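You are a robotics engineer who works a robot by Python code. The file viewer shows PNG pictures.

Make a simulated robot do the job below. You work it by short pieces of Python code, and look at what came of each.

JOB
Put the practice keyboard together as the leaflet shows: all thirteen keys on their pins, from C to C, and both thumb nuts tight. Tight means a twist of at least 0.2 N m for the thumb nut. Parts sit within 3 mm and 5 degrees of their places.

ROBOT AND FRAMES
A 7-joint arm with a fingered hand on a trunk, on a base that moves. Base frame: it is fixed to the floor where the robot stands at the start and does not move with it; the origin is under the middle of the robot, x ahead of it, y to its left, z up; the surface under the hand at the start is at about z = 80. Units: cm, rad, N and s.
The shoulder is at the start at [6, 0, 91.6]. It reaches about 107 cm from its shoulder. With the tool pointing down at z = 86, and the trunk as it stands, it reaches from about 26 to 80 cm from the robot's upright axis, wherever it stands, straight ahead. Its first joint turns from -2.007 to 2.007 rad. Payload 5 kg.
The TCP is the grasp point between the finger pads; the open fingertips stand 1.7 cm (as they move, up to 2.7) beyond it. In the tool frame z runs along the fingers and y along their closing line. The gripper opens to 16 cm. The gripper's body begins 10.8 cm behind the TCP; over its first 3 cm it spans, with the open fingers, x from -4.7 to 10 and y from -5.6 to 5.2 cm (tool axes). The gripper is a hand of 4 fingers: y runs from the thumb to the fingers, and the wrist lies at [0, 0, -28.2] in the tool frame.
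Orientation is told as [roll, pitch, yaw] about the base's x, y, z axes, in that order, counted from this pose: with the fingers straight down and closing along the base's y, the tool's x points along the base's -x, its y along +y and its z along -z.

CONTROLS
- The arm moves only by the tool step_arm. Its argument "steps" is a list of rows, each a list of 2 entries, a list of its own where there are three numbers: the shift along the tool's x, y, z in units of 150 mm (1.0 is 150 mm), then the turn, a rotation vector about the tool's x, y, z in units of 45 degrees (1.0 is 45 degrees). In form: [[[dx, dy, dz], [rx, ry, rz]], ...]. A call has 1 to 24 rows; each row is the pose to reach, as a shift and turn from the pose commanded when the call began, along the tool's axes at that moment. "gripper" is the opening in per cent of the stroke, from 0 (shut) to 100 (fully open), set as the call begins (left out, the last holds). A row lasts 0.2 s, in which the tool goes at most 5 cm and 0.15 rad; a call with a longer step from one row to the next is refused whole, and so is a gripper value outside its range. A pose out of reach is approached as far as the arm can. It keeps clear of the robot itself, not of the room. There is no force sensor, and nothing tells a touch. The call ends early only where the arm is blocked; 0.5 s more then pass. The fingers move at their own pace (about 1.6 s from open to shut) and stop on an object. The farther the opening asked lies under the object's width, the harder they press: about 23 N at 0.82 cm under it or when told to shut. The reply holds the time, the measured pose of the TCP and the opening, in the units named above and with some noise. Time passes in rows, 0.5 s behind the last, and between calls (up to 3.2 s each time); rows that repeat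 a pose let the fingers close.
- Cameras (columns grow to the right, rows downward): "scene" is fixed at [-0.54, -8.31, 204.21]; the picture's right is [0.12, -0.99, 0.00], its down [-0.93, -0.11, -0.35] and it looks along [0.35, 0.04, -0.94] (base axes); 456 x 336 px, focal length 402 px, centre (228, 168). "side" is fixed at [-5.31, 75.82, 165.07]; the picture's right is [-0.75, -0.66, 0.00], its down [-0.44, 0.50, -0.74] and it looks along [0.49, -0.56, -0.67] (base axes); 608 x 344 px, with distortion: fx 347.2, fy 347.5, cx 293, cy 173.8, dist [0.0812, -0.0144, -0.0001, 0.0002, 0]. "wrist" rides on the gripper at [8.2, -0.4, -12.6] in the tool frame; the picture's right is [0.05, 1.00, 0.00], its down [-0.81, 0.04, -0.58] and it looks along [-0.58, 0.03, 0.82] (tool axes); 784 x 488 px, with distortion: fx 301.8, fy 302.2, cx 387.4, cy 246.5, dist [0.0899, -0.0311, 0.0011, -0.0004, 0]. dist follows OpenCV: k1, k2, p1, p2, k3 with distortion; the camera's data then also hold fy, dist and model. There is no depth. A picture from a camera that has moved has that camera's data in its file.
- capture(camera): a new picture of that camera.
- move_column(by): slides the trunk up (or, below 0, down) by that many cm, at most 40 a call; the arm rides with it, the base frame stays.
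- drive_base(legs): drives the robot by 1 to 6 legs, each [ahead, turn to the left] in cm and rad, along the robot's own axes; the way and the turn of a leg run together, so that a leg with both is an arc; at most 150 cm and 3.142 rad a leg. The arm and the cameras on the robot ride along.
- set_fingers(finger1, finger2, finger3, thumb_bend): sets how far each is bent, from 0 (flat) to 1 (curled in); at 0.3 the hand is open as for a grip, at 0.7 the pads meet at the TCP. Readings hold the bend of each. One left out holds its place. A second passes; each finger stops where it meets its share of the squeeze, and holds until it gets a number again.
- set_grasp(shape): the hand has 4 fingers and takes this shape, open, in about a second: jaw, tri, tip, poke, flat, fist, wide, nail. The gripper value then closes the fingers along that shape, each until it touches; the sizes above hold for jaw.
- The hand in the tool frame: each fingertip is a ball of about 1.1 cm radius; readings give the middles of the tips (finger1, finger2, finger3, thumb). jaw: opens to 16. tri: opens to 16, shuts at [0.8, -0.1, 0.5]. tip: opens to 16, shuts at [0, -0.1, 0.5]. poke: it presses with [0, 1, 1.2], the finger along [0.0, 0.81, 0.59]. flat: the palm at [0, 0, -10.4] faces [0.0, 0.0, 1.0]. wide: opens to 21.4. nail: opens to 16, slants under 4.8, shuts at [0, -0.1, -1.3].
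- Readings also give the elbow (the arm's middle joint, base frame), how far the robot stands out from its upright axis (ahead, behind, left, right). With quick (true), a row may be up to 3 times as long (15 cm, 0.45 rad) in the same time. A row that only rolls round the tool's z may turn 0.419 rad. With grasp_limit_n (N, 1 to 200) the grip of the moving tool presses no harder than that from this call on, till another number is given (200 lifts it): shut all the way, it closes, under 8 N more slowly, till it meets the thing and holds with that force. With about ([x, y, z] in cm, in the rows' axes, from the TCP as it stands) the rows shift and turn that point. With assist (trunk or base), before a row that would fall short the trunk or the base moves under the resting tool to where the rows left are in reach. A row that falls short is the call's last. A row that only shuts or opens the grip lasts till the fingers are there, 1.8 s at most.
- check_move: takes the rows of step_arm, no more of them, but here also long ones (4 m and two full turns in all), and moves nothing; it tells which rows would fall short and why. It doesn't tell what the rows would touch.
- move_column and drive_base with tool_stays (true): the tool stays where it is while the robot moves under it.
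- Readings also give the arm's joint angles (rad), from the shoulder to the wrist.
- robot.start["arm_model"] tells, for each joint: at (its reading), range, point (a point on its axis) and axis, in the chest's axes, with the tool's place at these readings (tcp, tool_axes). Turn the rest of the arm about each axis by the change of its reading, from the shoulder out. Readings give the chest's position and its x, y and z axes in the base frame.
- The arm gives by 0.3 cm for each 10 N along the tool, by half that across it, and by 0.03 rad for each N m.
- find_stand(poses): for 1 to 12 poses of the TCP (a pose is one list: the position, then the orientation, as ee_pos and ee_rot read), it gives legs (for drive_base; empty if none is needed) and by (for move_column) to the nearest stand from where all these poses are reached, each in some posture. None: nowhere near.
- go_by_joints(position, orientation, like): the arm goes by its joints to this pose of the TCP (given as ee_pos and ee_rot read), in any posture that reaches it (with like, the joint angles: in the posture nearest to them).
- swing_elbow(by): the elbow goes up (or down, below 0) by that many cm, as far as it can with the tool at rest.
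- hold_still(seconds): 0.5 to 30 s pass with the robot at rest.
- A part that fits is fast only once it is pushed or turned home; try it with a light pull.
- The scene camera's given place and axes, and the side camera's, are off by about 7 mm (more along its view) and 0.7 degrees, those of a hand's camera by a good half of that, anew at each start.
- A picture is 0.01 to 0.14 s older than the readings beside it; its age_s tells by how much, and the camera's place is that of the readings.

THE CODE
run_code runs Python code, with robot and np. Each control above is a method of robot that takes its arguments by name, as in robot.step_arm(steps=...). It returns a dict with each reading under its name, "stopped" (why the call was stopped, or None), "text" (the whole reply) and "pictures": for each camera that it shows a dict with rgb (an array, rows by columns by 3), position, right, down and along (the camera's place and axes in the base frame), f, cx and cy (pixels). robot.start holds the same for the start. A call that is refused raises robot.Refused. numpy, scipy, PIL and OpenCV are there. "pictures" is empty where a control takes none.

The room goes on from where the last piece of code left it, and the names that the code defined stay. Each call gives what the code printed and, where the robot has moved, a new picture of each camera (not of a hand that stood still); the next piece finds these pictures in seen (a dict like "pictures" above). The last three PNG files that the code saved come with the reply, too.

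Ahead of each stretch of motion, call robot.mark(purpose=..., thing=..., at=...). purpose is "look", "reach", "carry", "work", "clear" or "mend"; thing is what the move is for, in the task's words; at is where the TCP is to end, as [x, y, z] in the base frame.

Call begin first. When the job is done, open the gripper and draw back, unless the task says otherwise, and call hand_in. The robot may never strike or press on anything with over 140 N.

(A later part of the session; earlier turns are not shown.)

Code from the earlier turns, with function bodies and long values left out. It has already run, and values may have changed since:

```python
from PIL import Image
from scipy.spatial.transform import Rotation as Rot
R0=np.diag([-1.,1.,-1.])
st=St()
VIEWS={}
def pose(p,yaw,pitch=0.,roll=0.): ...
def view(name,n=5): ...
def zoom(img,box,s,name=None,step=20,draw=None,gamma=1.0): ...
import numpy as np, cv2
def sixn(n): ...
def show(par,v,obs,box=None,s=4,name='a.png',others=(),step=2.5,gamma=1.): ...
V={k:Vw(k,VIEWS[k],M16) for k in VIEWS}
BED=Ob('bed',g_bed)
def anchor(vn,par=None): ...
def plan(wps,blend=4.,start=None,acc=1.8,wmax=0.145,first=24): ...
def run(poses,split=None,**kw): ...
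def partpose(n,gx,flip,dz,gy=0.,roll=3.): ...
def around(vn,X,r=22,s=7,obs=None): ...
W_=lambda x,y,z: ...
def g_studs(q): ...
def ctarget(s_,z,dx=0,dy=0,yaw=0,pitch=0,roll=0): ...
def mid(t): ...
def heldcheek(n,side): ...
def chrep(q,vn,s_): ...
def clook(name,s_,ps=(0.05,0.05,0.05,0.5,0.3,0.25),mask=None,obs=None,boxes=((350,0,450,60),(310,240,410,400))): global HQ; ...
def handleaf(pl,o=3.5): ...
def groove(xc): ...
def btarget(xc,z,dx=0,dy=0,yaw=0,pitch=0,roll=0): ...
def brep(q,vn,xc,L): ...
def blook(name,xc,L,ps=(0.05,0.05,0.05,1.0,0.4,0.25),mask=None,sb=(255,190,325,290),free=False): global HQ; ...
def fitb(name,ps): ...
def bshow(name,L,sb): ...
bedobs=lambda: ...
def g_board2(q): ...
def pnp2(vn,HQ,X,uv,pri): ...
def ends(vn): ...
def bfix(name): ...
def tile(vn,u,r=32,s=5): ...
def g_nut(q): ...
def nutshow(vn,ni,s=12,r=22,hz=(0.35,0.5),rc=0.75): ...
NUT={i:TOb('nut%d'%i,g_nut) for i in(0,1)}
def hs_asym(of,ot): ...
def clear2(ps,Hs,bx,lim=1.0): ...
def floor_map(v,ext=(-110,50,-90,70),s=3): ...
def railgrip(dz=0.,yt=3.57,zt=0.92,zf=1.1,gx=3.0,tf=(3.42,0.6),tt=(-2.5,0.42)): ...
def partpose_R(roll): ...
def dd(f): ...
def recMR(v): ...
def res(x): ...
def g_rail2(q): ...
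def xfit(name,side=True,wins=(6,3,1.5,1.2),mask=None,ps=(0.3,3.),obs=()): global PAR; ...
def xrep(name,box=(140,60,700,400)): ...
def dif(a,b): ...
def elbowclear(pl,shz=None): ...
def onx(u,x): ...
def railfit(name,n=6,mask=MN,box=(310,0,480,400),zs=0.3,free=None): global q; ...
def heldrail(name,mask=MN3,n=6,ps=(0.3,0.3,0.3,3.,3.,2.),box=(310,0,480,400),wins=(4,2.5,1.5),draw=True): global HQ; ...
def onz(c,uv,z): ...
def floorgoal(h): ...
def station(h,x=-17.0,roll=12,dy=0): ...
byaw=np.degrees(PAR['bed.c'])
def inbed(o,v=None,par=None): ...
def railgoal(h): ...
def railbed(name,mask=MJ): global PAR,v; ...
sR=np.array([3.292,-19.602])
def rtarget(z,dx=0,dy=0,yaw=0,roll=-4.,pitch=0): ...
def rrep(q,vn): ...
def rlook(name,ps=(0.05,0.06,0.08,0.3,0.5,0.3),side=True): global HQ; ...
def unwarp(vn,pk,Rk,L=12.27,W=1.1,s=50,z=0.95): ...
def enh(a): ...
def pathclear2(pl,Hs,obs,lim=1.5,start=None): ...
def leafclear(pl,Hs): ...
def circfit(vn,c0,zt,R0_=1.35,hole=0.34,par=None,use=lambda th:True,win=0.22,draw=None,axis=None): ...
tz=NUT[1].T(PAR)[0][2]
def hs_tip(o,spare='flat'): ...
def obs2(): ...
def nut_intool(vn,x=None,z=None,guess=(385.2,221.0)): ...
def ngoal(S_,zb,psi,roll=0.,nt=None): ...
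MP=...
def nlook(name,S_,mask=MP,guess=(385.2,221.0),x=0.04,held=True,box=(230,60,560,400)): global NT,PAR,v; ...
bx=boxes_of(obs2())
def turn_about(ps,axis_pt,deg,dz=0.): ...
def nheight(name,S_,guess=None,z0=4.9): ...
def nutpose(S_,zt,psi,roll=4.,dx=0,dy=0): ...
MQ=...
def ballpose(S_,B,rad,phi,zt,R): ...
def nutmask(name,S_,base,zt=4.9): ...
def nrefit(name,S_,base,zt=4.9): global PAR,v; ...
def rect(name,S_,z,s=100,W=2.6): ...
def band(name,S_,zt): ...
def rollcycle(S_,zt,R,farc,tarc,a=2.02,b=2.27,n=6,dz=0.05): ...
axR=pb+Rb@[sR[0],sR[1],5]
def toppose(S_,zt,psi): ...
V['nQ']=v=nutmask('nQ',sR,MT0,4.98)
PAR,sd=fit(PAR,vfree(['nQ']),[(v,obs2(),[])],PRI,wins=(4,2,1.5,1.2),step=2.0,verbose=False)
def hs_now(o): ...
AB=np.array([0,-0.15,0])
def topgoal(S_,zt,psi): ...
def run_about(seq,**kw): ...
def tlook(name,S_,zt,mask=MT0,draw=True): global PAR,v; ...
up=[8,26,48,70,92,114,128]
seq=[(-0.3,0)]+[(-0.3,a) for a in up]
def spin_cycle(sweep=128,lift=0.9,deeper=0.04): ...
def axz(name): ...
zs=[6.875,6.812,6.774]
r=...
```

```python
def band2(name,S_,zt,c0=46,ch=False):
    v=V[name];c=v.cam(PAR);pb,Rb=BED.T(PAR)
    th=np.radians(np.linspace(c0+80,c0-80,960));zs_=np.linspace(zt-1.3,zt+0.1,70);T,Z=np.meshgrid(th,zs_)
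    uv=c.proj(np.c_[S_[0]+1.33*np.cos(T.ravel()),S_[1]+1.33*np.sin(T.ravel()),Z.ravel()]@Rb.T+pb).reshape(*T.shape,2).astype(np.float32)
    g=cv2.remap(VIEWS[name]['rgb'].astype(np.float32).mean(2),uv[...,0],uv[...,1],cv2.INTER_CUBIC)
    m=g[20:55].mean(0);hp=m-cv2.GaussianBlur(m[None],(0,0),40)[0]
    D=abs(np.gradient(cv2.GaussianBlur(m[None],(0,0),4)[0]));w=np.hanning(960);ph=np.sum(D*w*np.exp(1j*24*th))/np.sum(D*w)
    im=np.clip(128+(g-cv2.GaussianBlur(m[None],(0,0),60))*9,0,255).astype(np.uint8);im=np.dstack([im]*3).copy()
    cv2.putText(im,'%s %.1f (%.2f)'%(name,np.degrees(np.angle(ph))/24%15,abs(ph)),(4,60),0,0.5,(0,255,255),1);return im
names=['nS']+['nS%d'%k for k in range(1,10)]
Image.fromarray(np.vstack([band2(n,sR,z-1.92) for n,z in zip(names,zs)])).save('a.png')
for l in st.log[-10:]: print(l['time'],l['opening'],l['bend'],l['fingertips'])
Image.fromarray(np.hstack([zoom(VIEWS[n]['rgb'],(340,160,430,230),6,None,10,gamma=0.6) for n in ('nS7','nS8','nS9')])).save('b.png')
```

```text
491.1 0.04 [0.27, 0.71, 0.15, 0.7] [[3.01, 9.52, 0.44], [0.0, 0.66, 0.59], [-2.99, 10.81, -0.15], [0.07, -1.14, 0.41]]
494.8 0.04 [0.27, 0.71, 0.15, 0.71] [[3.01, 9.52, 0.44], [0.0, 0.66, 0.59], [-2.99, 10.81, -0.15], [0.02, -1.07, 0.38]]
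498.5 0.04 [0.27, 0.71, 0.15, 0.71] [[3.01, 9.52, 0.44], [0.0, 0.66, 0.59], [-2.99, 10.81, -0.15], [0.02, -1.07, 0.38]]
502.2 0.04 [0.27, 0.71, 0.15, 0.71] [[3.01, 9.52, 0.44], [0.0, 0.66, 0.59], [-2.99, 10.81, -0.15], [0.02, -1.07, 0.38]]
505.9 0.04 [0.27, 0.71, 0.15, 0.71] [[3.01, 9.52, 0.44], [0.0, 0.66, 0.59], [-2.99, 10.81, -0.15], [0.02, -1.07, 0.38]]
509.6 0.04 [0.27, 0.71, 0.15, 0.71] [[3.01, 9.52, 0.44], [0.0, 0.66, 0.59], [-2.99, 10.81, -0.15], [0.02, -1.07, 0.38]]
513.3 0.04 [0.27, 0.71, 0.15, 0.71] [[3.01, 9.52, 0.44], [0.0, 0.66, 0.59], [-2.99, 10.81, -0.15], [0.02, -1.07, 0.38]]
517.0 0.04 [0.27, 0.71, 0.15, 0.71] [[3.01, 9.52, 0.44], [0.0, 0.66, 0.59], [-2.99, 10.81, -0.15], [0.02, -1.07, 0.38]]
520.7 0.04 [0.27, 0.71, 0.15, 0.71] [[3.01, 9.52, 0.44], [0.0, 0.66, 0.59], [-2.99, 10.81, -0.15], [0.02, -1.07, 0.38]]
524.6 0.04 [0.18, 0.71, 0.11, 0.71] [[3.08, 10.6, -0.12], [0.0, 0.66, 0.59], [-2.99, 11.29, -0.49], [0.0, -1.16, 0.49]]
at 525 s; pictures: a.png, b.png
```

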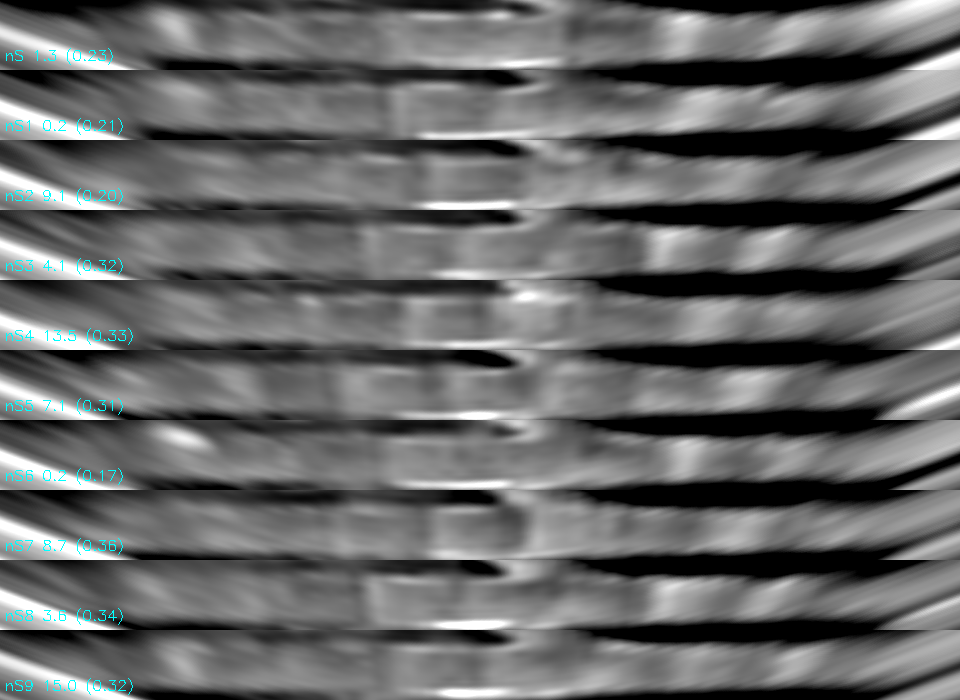

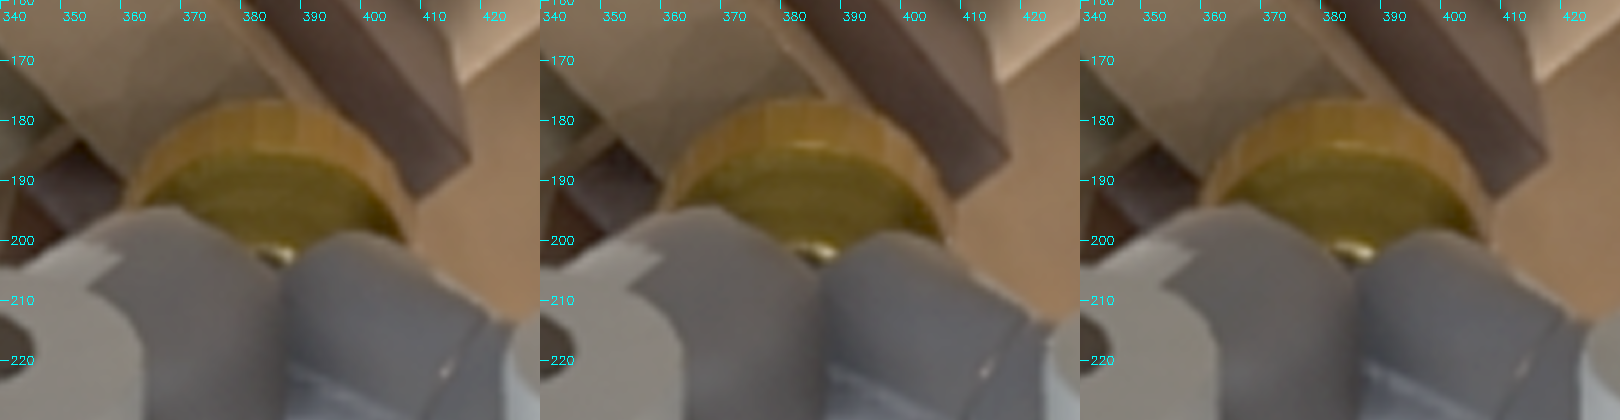

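```python
def phase(name,S_,zt,c0=46):
    v=V[name];c=v.cam(PAR);pb,Rb=BED.T(PAR)
    th=np.radians(np.linspace(c0+80,c0-80,960));zs_=np.linspace(zt-1.3,zt+0.1,70);T,Z=np.meshgrid(th,zs_)
    uv=c.proj(np.c_[S_[0]+1.33*np.cos(T.ravel()),S_[1]+1.33*np.sin(T.ravel()),Z.ravel()]@Rb.T+pb).reshape(*T.shape,2).astype(np.float32)
    m=cv2.remap(VIEWS[name]['rgb'].astype(np.float32).mean(2),uv[...,0],uv[...,1],cv2.INTER_CUBIC)[20:55].mean(0)
    D=abs(np.gradient(cv2.GaussianBlur(m[None],(0,0),4)[0]));w=np.hanning(960);ph=np.sum(D*w*np.exp(1j*24*th))/np.sum(D*w)
    return np.degrees(np.angle(ph))/24%15
phs=[phase('nS9',sR,zs[-1]-1.92)]
for k in range(10,14):
    pb,Rb=BED.T(PAR);zc=(Rb.T@(st.p-pb))[2]
    r=spin_cycle(deeper=float(np.clip(zc-(zs[-1]-0.036-0.52),0,0.06)));n='nS%d'%k;tlook(n,sR,zs[-1]-1.92,draw=False);zs.append(axz(n)[2]);names.append(n)
    phs.append(phase(n,sR,zs[-1]-1.92));step=(phs[-2]-phs[-1])%15;print('   step',round(step,1),r['fingertips'])
    if not 3.0<step<9.0: break
print(np.round(zs,3))
Image.fromarray(np.vstack([band2(n,sR,z-1.92) for n,z in list(zip(names,zs))[8:]])).save('a.png')
```

```text
t 528.4 pos [56.63, 30.82, 89.48] rpy [ 6.0000e-02  2.9000e-01 -1.0204e+02] open 0.04 stop None | err [ 0.05 -0.05  0.49] [ 0.27 -0.12  0.53] q [0.003, 0.84, -0.37, 1.281, -0.035, 1.264, 0.305]
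nS10 axis point vs stud [ 0.009 -0.02   6.5  ] commanded z 6.011 angles [-4.000e-02  5.000e-02 -4.271e+01] med 0.42
   step 1.9 [[2.95, 9.46, 0.38], [0.0, 0.66, 0.59], [-2.97, 9.33, 0.41], [-0.07, -1.07, 0.34]]
[6.875 6.812 6.774 6.74  6.7   6.664 6.638 6.591 6.563 6.567 6.5  ]
at 528 s; pictures: scene, wrist, side, a.png
```

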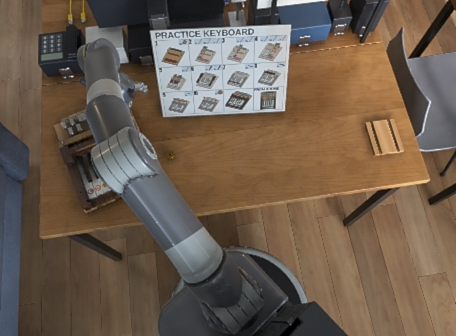

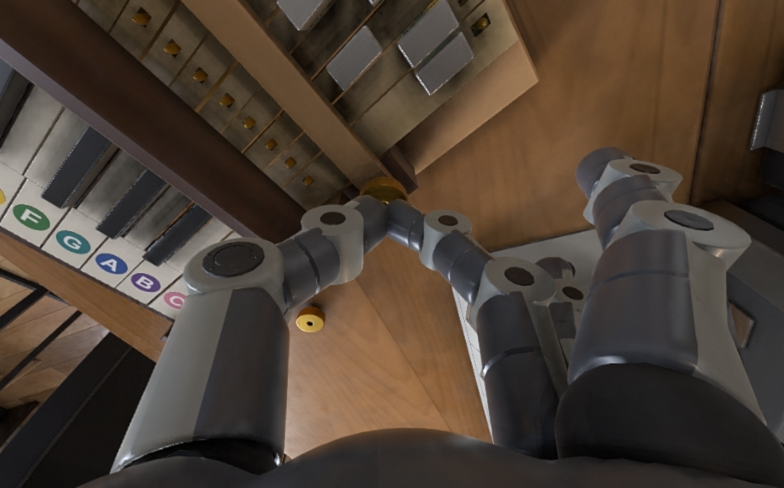

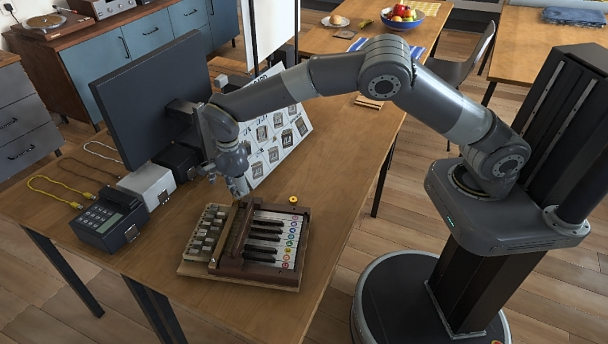

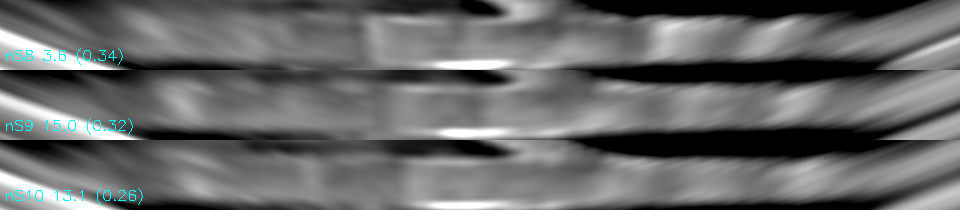

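```python
for k in range(11,14):
    pb,Rb=BED.T(PAR);zc=(Rb.T@(st.p-pb))[2]
    r=spin_cycle(deeper=float(np.clip(zc-(zs[-1]-0.036-0.55),0,0.08)));n='nS%d'%k;tlook(n,sR,zs[-1]-1.92,draw=False);zs.append(axz(n)[2]);names.append(n)
    phs.append(phase(n,sR,zs[-1]-1.92));step=(phs[-2]-phs[-1])%15;print('   step',round(step,1),r['fingertips'])
    break
print(np.round(zs,3))
Image.fromarray(np.vstack([band2(n,sR,z-1.92) for n,z in list(zip(names,zs))[8:]])).save('a.png')
Image.fromarray(np.hstack([zoom(VIEWS[n]['rgb'],(340,160,430,230),6,None,10,gamma=0.6) for n in names[-3:]])).save('b.png')
```

```text
t 532.1 pos [56.68, 30.86, 89.47] rpy [  -0.17    0.23 -101.7 ] open 0.04 stop None | err [ 0.1  -0.01  0.56] [0.26 0.12 0.87] q [0.012, 0.84, -0.354, 1.276, -0.049, 1.267, 0.309]
nS11 axis point vs stud [0.046 0.035 6.488] commanded z 5.931 angles [-2.000e-02  1.000e-02 -4.267e+01] med 0.44
   step 8.0 [[2.95, 9.46, 0.38], [0.0, 0.66, 0.59], [-2.97, 9.33, 0.41], [-0.07, -1.07, 0.34]]
[6.875 6.812 6.774 6.74  6.7   6.664 6.638 6.591 6.563 6.567 6.5   6.488]
at 532 s; pictures: scene, wrist, side, a.png, b.png
```

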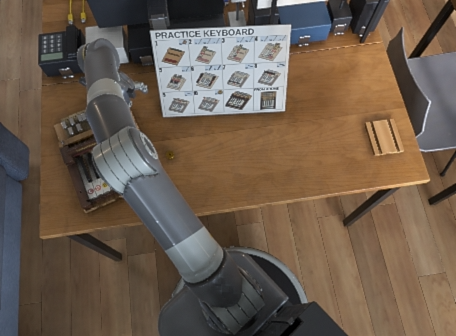

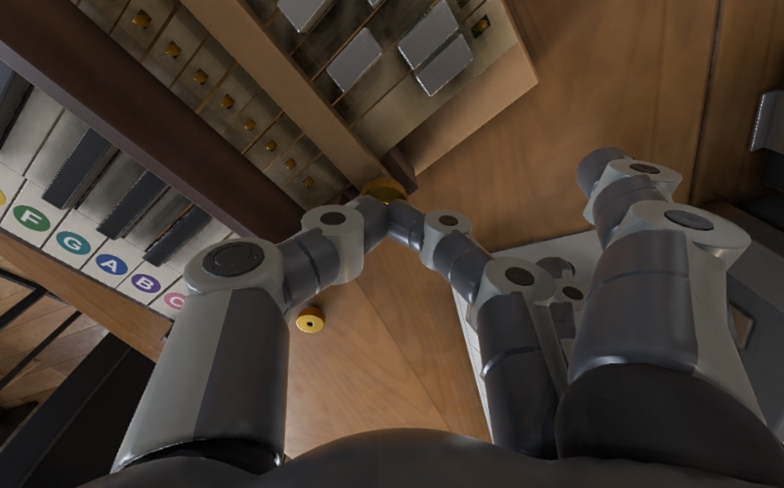

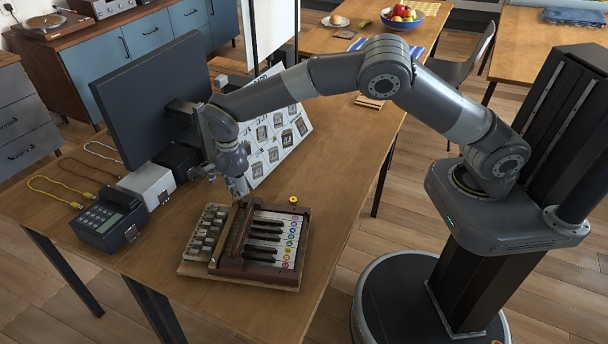

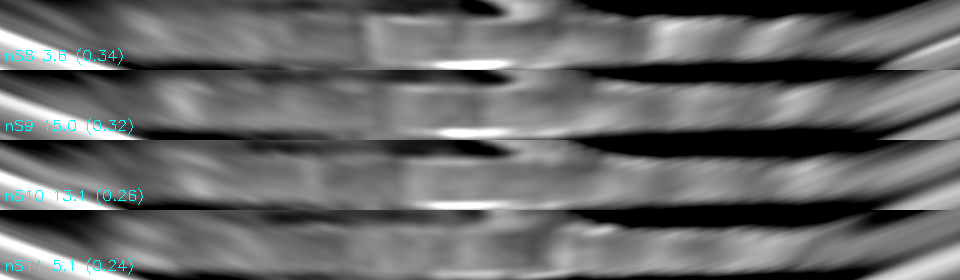

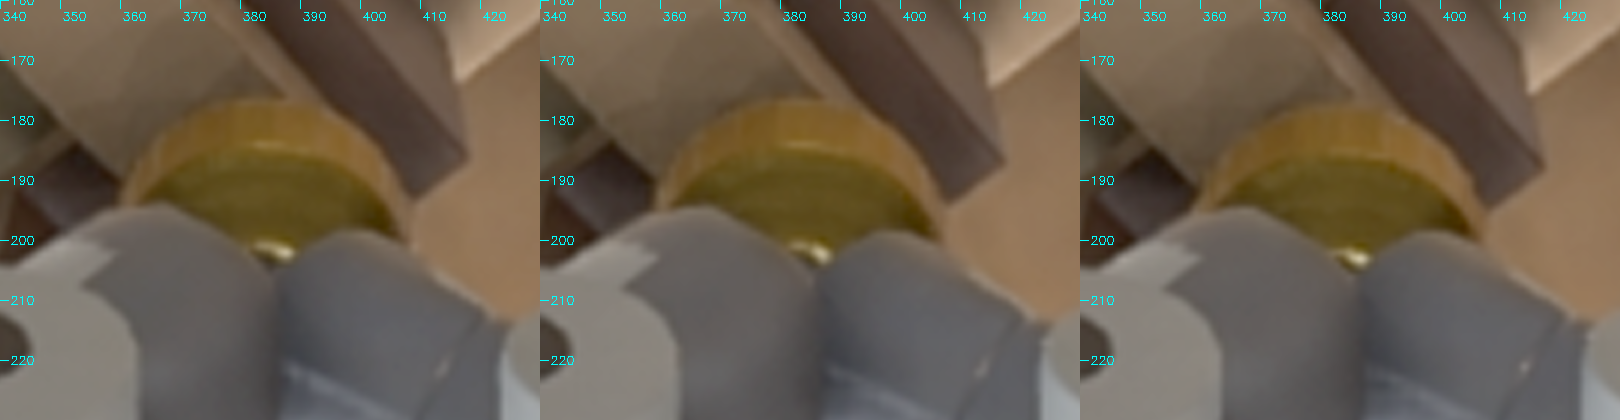

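```python
def onemore(n,S_,sweep=128,c0=46,press=0.55):
    pb,Rb=BED.T(PAR);zc=(Rb.T@(st.p-pb))[2]
    r=spin_cycle(sweep=sweep,deeper=float(np.clip(zc-(zs[-1]-0.03-press),0,0.08)));tlook(n,S_,zs[-1]-1.92,draw=False);zs.append(axz(n)[2]);names.append(n)
    phs.append(phase(n,S_,zs[-1]-1.92,c0));step=(phs[-2]-phs[-1])%15;print('   step',round(step,1),r['fingertips'])
    Image.fromarray(np.vstack([band2(n,S_,z-1.92,c0) for n,z in list(zip(names,zs))[-5:]])).save('a.png');return step
onemore('nS12',sR);print(np.round(zs,3))
```

```text
t 535.8 pos [56.68, 30.87, 89.47] rpy [   0.11    0.34 -101.76] open 0.04 stop None | err [0.1  0.   0.59] [ 0.31 -0.18  0.82] q [0.003, 0.84, -0.365, 1.283, -0.037, 1.258, 0.307]
nS12 axis point vs stud [0.049 0.035 6.487] commanded z 5.908 angles [  0.11   0.2  -42.81] med 0.43
   step 0.5 [[2.95, 9.46, 0.38], [0.0, 0.66, 0.59], [-2.97, 9.33, 0.41], [-0.07, -1.07, 0.34]]
[6.875 6.812 6.774 6.74  6.7   6.664 6.638 6.591 6.563 6.567 6.5   6.488
 6.487]
at 536 s; pictures: scene, wrist, side, a.png
```

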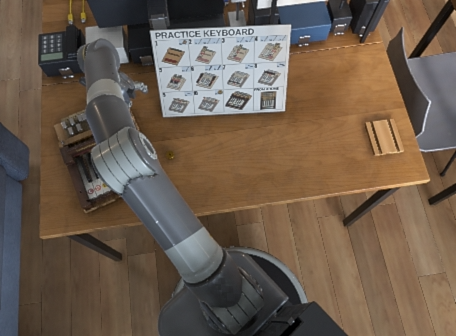

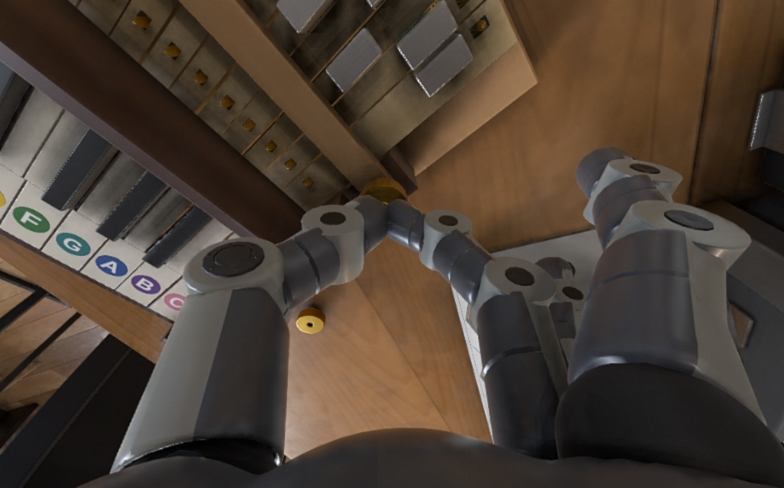

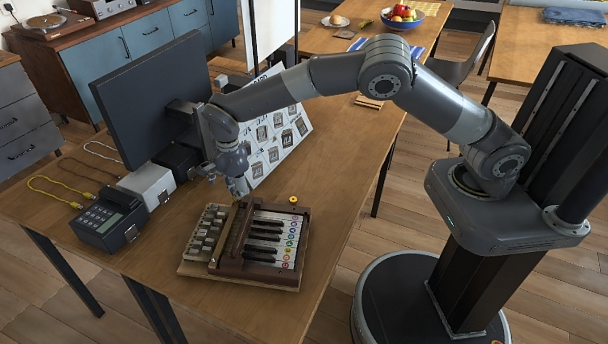

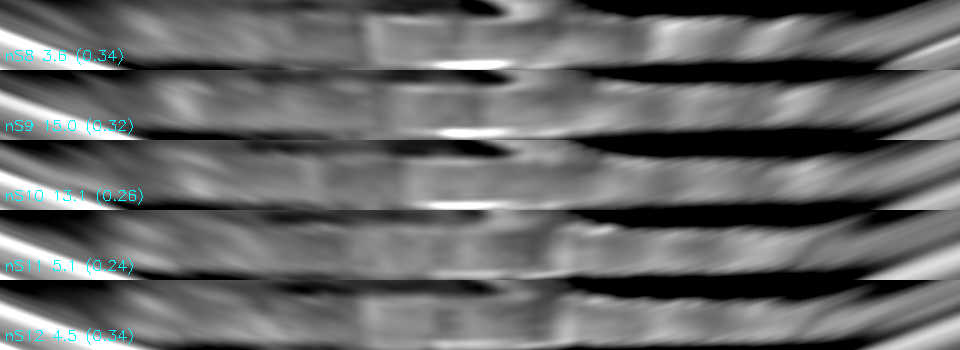

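```python
pb,Rb=BED.T(PAR);zc=(Rb.T@(st.p-pb))[2];L=7.5-zc
seq=[(-L*0.5,0),(-L,0)]+[(-L,-a) for a in (16,39,62,85,108,124,129)]
pl=[topgoal(sR,7.5,psi) for psi in np.linspace(-43,86,14)]
print(pathclear2(pl,hs_tip(3.2,'both'),obs2(),0.6,start=pl[0]),leafclear(pl,hs_tip(3.2,'both')))
r=run_about(seq[:2]+seq[2:],gripper=20,grasp_limit_n=200);print(r['fingertips'],r['opening'])
view('nT',8);nrefit('nT',sR,MQ[:3],4.56);anchor('nT')
g=nutpose(sR,4.95,87)
pl=plan([(*g,0.7)],blend=0);print(pathclear2(pl,hs_tip(3.2,'both'),obs2(),0.6))
r=run(pl);print(r['fingertips'],r['opening'])
view('nU',8);nrefit('nU',sR,MQ[:3],4.56)
show(PAR,v,obs2(),(230,60,560,400),3,'a.png')
```

```text
{} 2.4
t 538.0 pos [56.44, 31.24, 90.38] rpy [ 0.17 -0.11 26.87] open 3.23 stop None | err [ 0.07  0.2  -0.09] [ 0.21 -0.03  0.44] q [0.3, 0.799, 0.138, 1.279, -0.457, 1.257, -1.682]
[[2.99, 12.5, -1.55], [-0.05, 2.73, 0.64], [-3.03, 12.28, -1.38], [-0.05, -2.89, 0.39]] 3.23
nT TCP vs stud [-0.     0.167  7.459] angles [ 0.2  -0.29 85.41]  nut top z 4.546 (bottom 3.036)  side offset 0.015  hole r 0.321
anchor shift [-0.021  0.008 -0.041] rot [ 0.31 -0.17  0.41]
{'sk3': (0.57, '3', 3), 'xr': (0.4, '2', 3)}
t 539.1 pos [56.34, 30.98, 88.03] rpy [ 3.95  0.63 28.65] open 3.23 stop None | err [-0.11  0.11  0.11] [-0.34  0.53  0.22] q [0.356, 0.834, 0.178, 1.292, -0.405, 1.206, -1.74]
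[[2.99, 12.5, -1.55], [-0.05, 2.73, 0.64], [-3.03, 12.28, -1.38], [-0.05, -2.89, 0.39]] 3.23
nU TCP vs stud [-0.075  0.02   5.018] angles [ 3.44  0.54 86.95]  nut top z 4.584 (bottom 3.074)  side offset 0.061  hole r 0.322
at 539 s; pictures: scene, wrist, side, a.png
```

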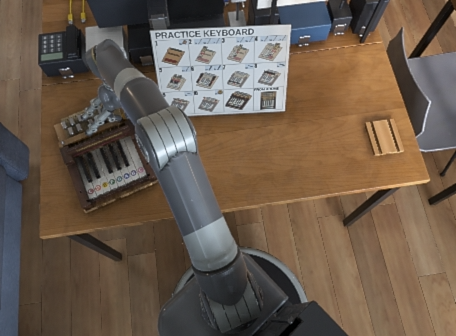

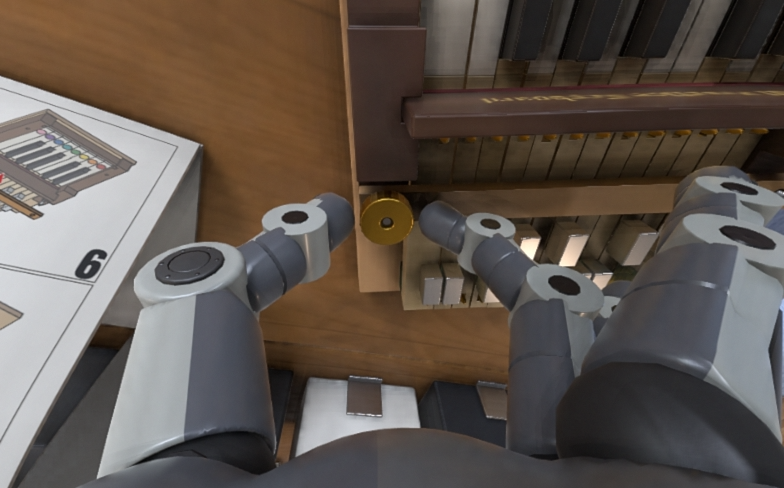

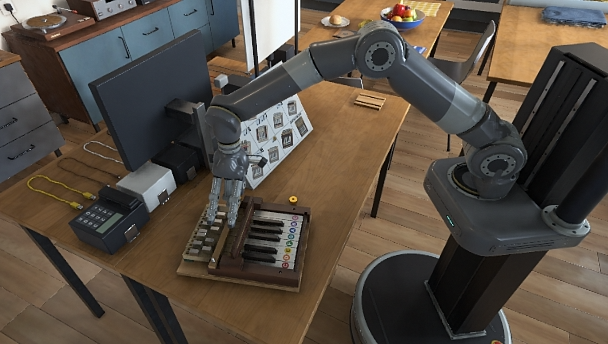

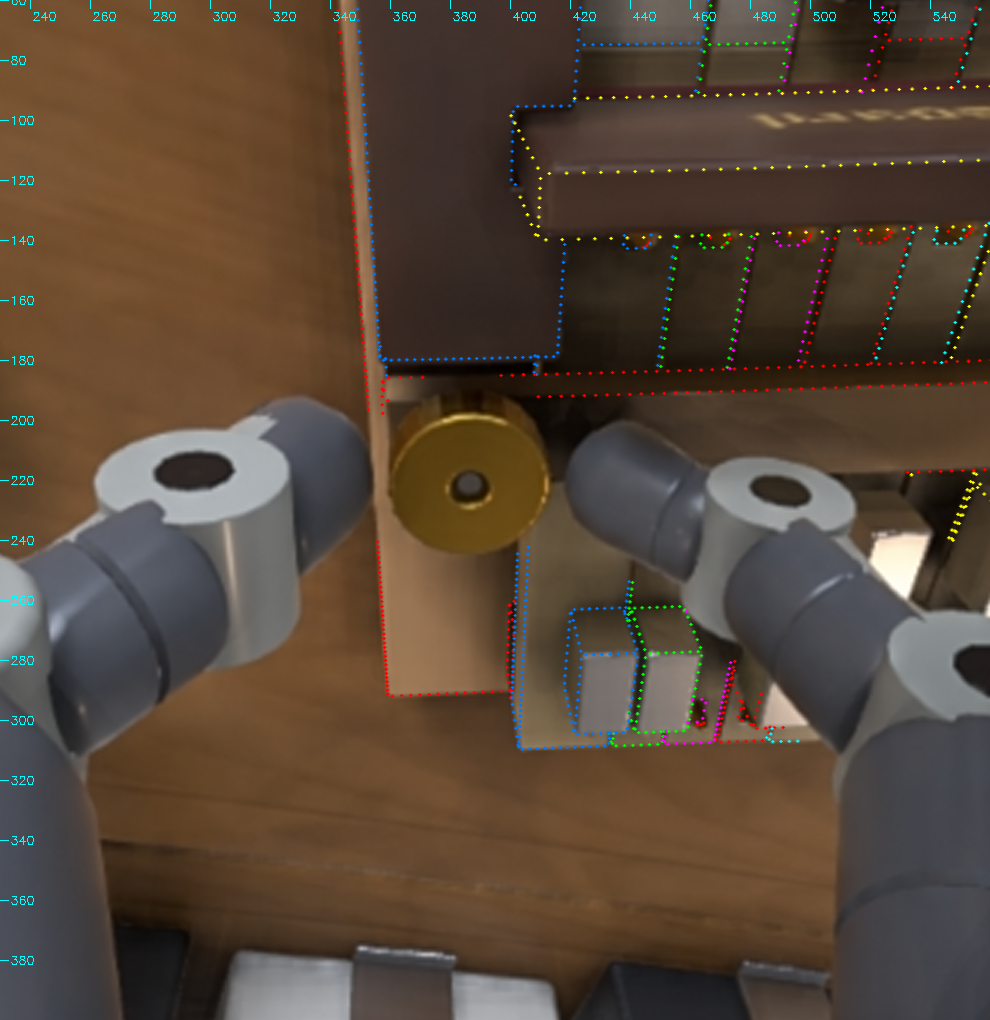

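```python
def psi_of(name):
    ph,Rh=V[name].hand(PAR);pb,Rb=BED.T(PAR);return np.degrees(Rot.from_matrix(Rb.T@Rh@R0).as_euler('xyz'))[2]+90
def psi_cmd():
    pb,Rb=BED.T(PAR);return np.degrees(Rot.from_matrix(Rb.T@st.R@R0).as_euler('xyz'))[2]+90
def tight_look(n,S_,base,c0):
    view(n,10);nrefit(n,S_,base,4.56);r=st.last
    print('    psi seen %.2f read %.2f commanded %.2f | knurl %.1f | q7 %.3f'%(psi_of(n),np.degrees(r['ee_rot'][2])+90-byaw,psi_cmd(),phase(n,S_,4.55,c0),r['joint angles'][6]),r['opening'],r['fingertips'][1],r['fingertips'][3])
g=(st.p+Rb@[0.06,0,-0.12],st.R)
r=run([g]*3,gripper=0,grasp_limit_n=200)
tight_look('nV0',sR,MP[:3],170)
r=run([turn_about(g,axR,-a) for a in (4,8,12)]);tight_look('nV1',sR,MP[:3],170)
r=run([turn_about(g,axR,-a) for a in (16,20,23.5)]);tight_look('nV2',sR,MP[:3],170)
print(phase('nU',sR,4.55,170),phase('nT',sR,4.55,170))
Image.fromarray(np.vstack([band(n,sR,4.56) for n in ('nT','nU','nV0','nV1','nV2')])).save('a.png')
```

```text
t 540.9 pos [56.56, 30.89, 87.92] rpy [ 3.72  0.57 28.65] open 2.24 stop None | err [ 0.05 -0.01  0.12] [-0.52  0.37  0.22] q [0.356, 0.838, 0.178, 1.288, -0.407, 1.206, -1.742]
nV0 TCP vs stud [0.027 0.017 4.866] angles [ 3.42  0.5  86.98]  nut top z 4.575 (bottom 3.065)  side offset 0.065  hole r 0.323
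    psi seen 86.98 read 87.22 commanded 87.00 | knurl 0.5 | q7 -1.742 2.24 [-0.03, 2.05, 0.54] [-0.03, -2.31, 0.36]
t 541.9 pos [56.56, 30.88, 87.92] rpy [ 3.67  0.23 16.5 ] open 2.24 stop None | err [ 0.06 -0.01  0.12] [-0.38  0.13  0.07] q [0.328, 0.82, 0.133, 1.314, -0.36, 1.166, -1.534]
nV1 TCP vs stud [ 0.027 -0.015  4.83 ] angles [3.590e+00 1.000e-02 7.509e+01]  nut top z 4.547 (bottom 3.037)  side offset 0.035  hole r 0.322
    psi seen 75.09 read 75.07 commanded 75.00 | knurl 5.7 | q7 -1.534 2.24 [-0.03, 2.05, 0.54] [-0.03, -2.31, 0.36]
t 542.8 pos [56.56, 30.86, 87.93] rpy [3.61 0.34 4.98] open 2.24 stop None | err [ 0.06 -0.02  0.13] [-0.42  0.31  0.06] q [0.3, 0.81, 0.089, 1.328, -0.319, 1.145, -1.349]
nV2 TCP vs stud [ 0.01  -0.027  4.846] angles [ 3.58  0.18 64.14]  nut top z 4.556 (bottom 3.046)  side offset 0.018  hole r 0.323
    psi seen 64.14 read 63.56 commanded 63.50 | knurl 11.0 | q7 -1.349 2.24 [-0.03, 2.05, 0.54] [-0.03, -2.31, 0.36]
1.4623473331327252 3.913378538834133
at 543 s; pictures: scene, wrist, side, a.png
```

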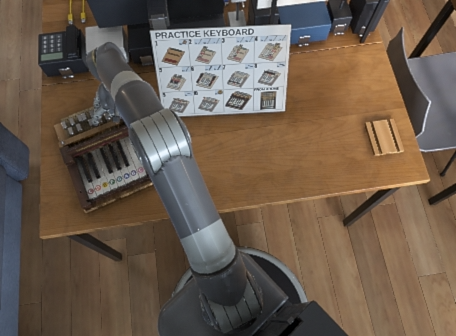

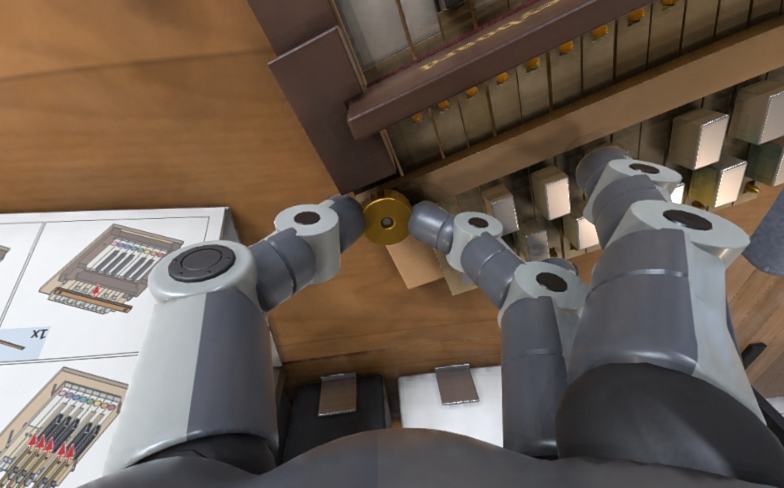

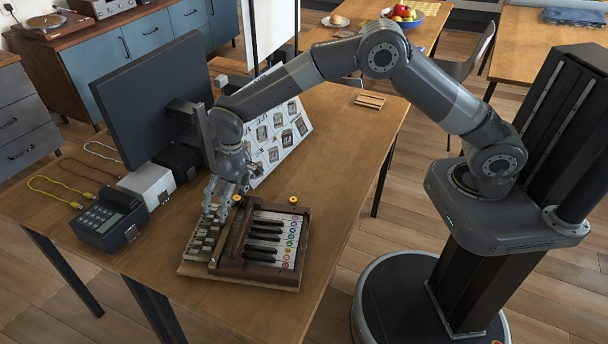

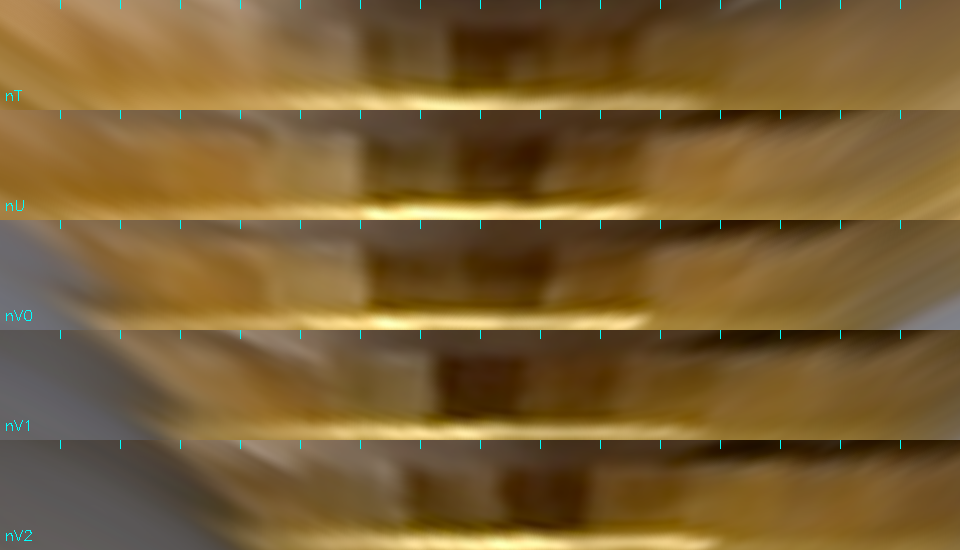

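```python
def regrip_twist(tag,S_,g,ax,base_open,base_closed,c0,angles=((4,8,12),(16,20,23.5))):
    a=angles[-1][-1];e=turn_about(g,ax,-a)
    r=run([e]*2+[turn_about(g,ax,-a*f) for f in (0.8,0.5,0.2,0)],gripper=20)
    tight_look(tag+'o',S_,base_open,c0)
    r=run([g]*2,gripper=0)
    tight_look(tag+'0',S_,base_closed,c0);ns=[tag+'o',tag+'0']
    for i,aa in enumerate(angles):
        r=run([turn_about(g,ax,-a) for a in aa]);tight_look(tag+str(i+1),S_,base_closed,c0);ns.append(tag+str(i+1))
    return ns
r=run([(st.p,st.R)]*2,gripper=20);tight_look('nV3',sR,MQ[:3],170)
r=run([turn_about(g,axR,-a) for a in (19,12,5,0)]);tight_look('nWo',sR,MQ[:3],170)
Image.fromarray(np.vstack([band(n,sR,4.56) for n in ('nV0','nV1','nV2','nV3','nWo')])).save('a.png')
for n in ('nU','nV0','nV1','nV2','nV3','nWo'): print(n,[round(PAR[k]*(1 if k[-1] in 'xyz' else 57.3),3) for k in sixn(n+'~')])
```

```text
t 544.3 pos [56.4, 30.94, 87.99] rpy [3.61 0.34 4.87] open 3.17 stop None | err [-0.1   0.06  0.19] [-0.42  0.31 -0.06] q [0.3, 0.81, 0.089, 1.328, -0.318, 1.147, -1.347]
nV3 TCP vs stud [ 0.033 -0.022  4.939] angles [ 3.66  0.18 63.32]  nut top z 4.567 (bottom 3.057)  side offset 0.015  hole r 0.323
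    psi seen 63.32 read 63.44 commanded 63.50 | knurl 11.1 | q7 -1.347 3.17 [-0.03, 2.7, 0.72] [0.01, -2.81, 0.37]
t 545.9 pos [56.36, 30.9, 88.01] rpy [ 3.72  0.4  28.36] open 3.11 stop None | err [-0.15 -0.    0.21] [-0.43  0.22 -0.06] q [0.356, 0.831, 0.178, 1.297, -0.407, 1.197, -1.731]
nWo TCP vs stud [-1.700e-02 -4.000e-03  4.979e+00] angles [ 3.29  0.21 86.79]  nut top z 4.589 (bottom 3.079)  side offset 0.067  hole r 0.320
    psi seen 86.79 read 86.93 commanded 87.00 | knurl 8.5 | q7 -1.731 3.11 [-0.03, 2.7, 0.72] [0.01, -2.81, 0.37]
nU [-0.031, 0.007, 0.001, -0.366, -0.291, -0.194]
nV0 [-0.171, 0.068, -0.042, -0.267, -0.224, -0.244]
nV1 [-0.039, 0.011, -0.157, -0.006, -0.224, 0.091]
nV2 [-0.109, 0.046, -0.108, -0.051, -0.152, 0.529]
nV3 [-0.046, -0.015, -0.125, -0.015, -0.224, -0.114]
nWo [-0.023, -0.007, -0.003, -0.261, -0.295, -0.123]
at 546 s; pictures: scene, wrist, side, a.png
```

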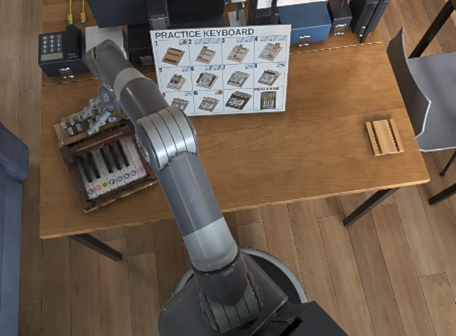

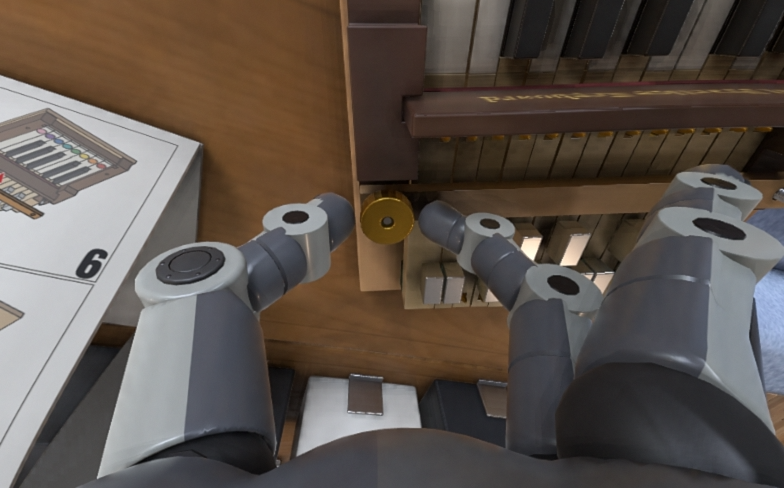

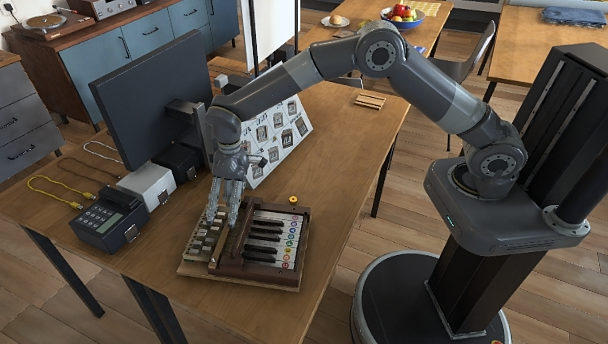

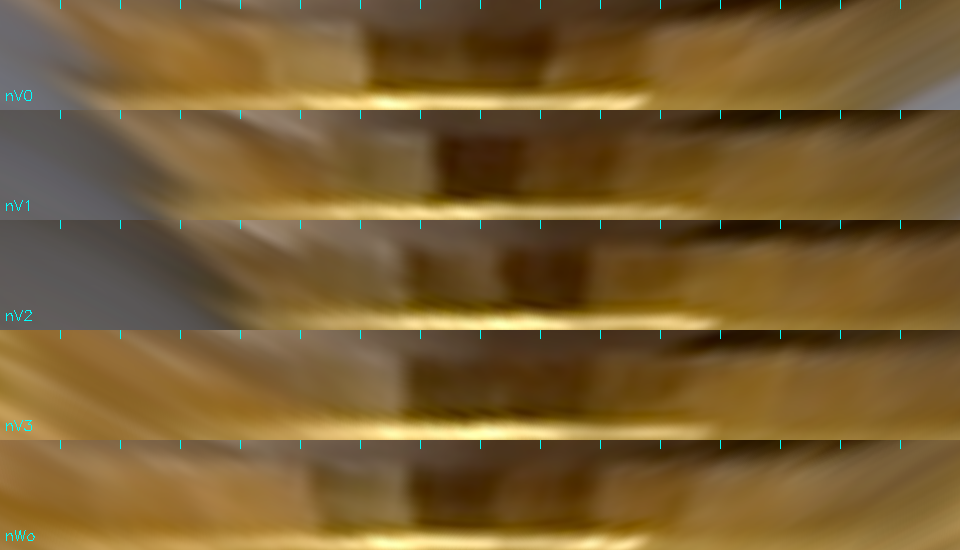

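```python
r=run([g]*2,gripper=0);tight_look('nW0',sR,MP[:3],170)
r=run([turn_about(g,axR,-a) for a in (3,7,10)]);tight_look('nW1',sR,MP[:3],170)
Image.fromarray(np.vstack([band(n,sR,4.56) for n in ('nV3','nWo','nW0','nW1')])).save('a.png')
for n in ('nWo','nW0','nW1'): print(n,[round(PAR[k]*(1 if k[-1] in 'xyz' else 57.3),3) for k in sixn(n+'~')])
```

```text
t 547.8 pos [56.56, 30.93, 87.88] rpy [ 3.67  0.34 28.42] open 2.35 stop None | err [0.05 0.03 0.08] [-0.46  0.14 -0.01] q [0.356, 0.833, 0.178, 1.297, -0.407, 1.197, -1.73]
nW0 TCP vs stud [0.005 0.031 4.875] angles [ 3.27  0.28 86.71]  nut top z 4.584 (bottom 3.074)  side offset 0.066  hole r 0.324
    psi seen 86.71 read 86.99 commanded 87.00 | knurl 8.2 | q7 -1.730 2.35 [0.1, 2.08, 0.61] [0.02, -2.3, 0.3]
t 548.7 pos [56.58, 30.95, 87.87] rpy [ 3.67  0.4  18.68] open 2.35 stop None | err [0.08 0.06 0.07] [-0.44  0.27  0.25] q [0.333, 0.824, 0.143, 1.307, -0.372, 1.176, -1.571]
nW1 TCP vs stud [2.500e-02 2.000e-03 4.791e+00] angles [ 3.72  0.19 77.77]  nut top z 4.504 (bottom 2.994)  side offset 0.027  hole r 0.322
    psi seen 77.77 read 77.25 commanded 77.00 | knurl 9.3 | q7 -1.571 2.35 [0.02, 2.04, 0.62] [0.02, -2.3, 0.3]
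nWo [-0.023, -0.007, -0.003, -0.261, -0.295, -0.123]
nW0 [-0.148, 0.044, 0.004, -0.268, -0.239, -0.197]
nW1 [-0.107, -0.037, -0.131, 0.155, -0.119, 0.524]
at 549 s; pictures: scene, wrist, side, a.png
```

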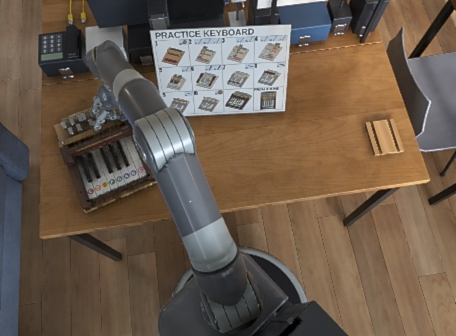

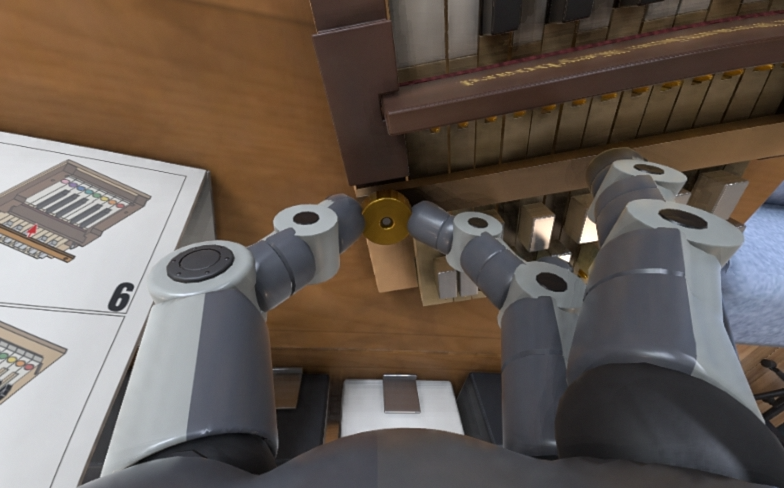

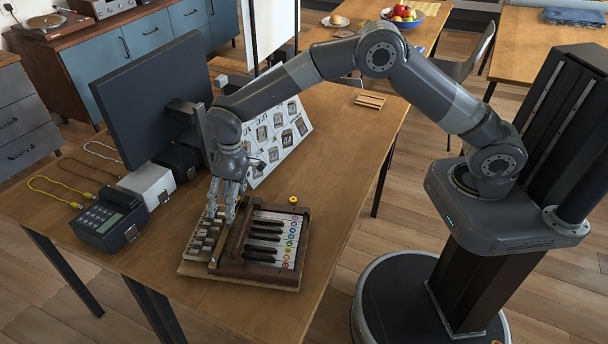

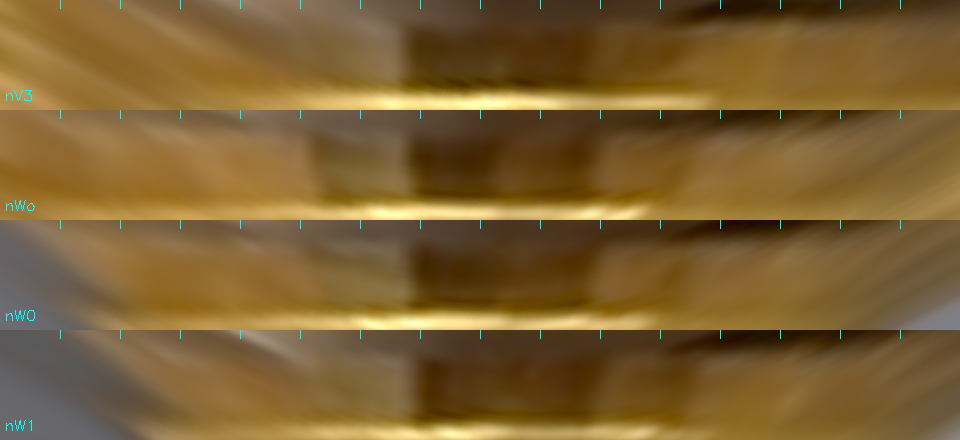

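```python
robot.mark(purpose='clear',thing='thumb nut',at=[float(a) for a in st.p+[0,0,4]])
r=run([(st.p,st.R)]*2,gripper=23.5);tight_look('nW2',sR,MQ[:3],170)
n0=NUT[0].T(PAR)[0]
# refine the second nut's place from earlier pictures
for n,uv in (('nB',(291.5,312)),('nS12',(310.0,324.3))):
    c=V[n].cam(PAR);c0=np.array(c.onz(np.array([uv]),tz+1.51)).ravel();print(n,circfit(n,c0,tz+1.51).get('hole'))
for psi in (-35,-45,-50,-55,-63):
    ps=pose(n0+[0,0,1.9],psi+byaw-90);print(psi,clear2(ps,hs_tip(3.8,'both'),bx,2.0),leafclear([ps],hs_tip(3.8,'both')))
```

```text
t 550.4 pos [56.34, 30.91, 87.91] rpy [ 3.67  0.4  18.62] open 3.87 stop None | err [-0.16  0.02  0.11] [-0.44  0.27  0.2 ] q [0.333, 0.824, 0.143, 1.309, -0.372, 1.178, -1.571]
nW2 TCP vs stud [0.012 0.016 4.934] angles [ 3.57  0.19 77.05]  nut top z 4.556 (bottom 3.046)  side offset 0.030  hole r 0.320
    psi seen 77.05 read 77.19 commanded 77.00 | knurl 9.6 | q7 -1.571 3.87 [-0.05, 2.84, 0.48] [0.01, -3.13, 0.34]
nB (array([46.741, 15.92 ]), np.float64(0.277), 48, 0.011)
nS12 (array([46.583, 15.626]), np.float64(0.219), 48, 0.005)
-35 {'scR': (1.94, 'T')} 1.7
-45 {'scR': (1.23, 'T')} 1.9
-50 {'scR': (0.94, 'T')} 2.1
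-55 {'bed': (1.88, 'T'), 'scR': (0.68, 'T')} 2.4
-63 {'bed': (1.64, 'T'), 'scR': (0.33, 'T')} 3.0
at 550 s; pictures: scene, wrist, side
```

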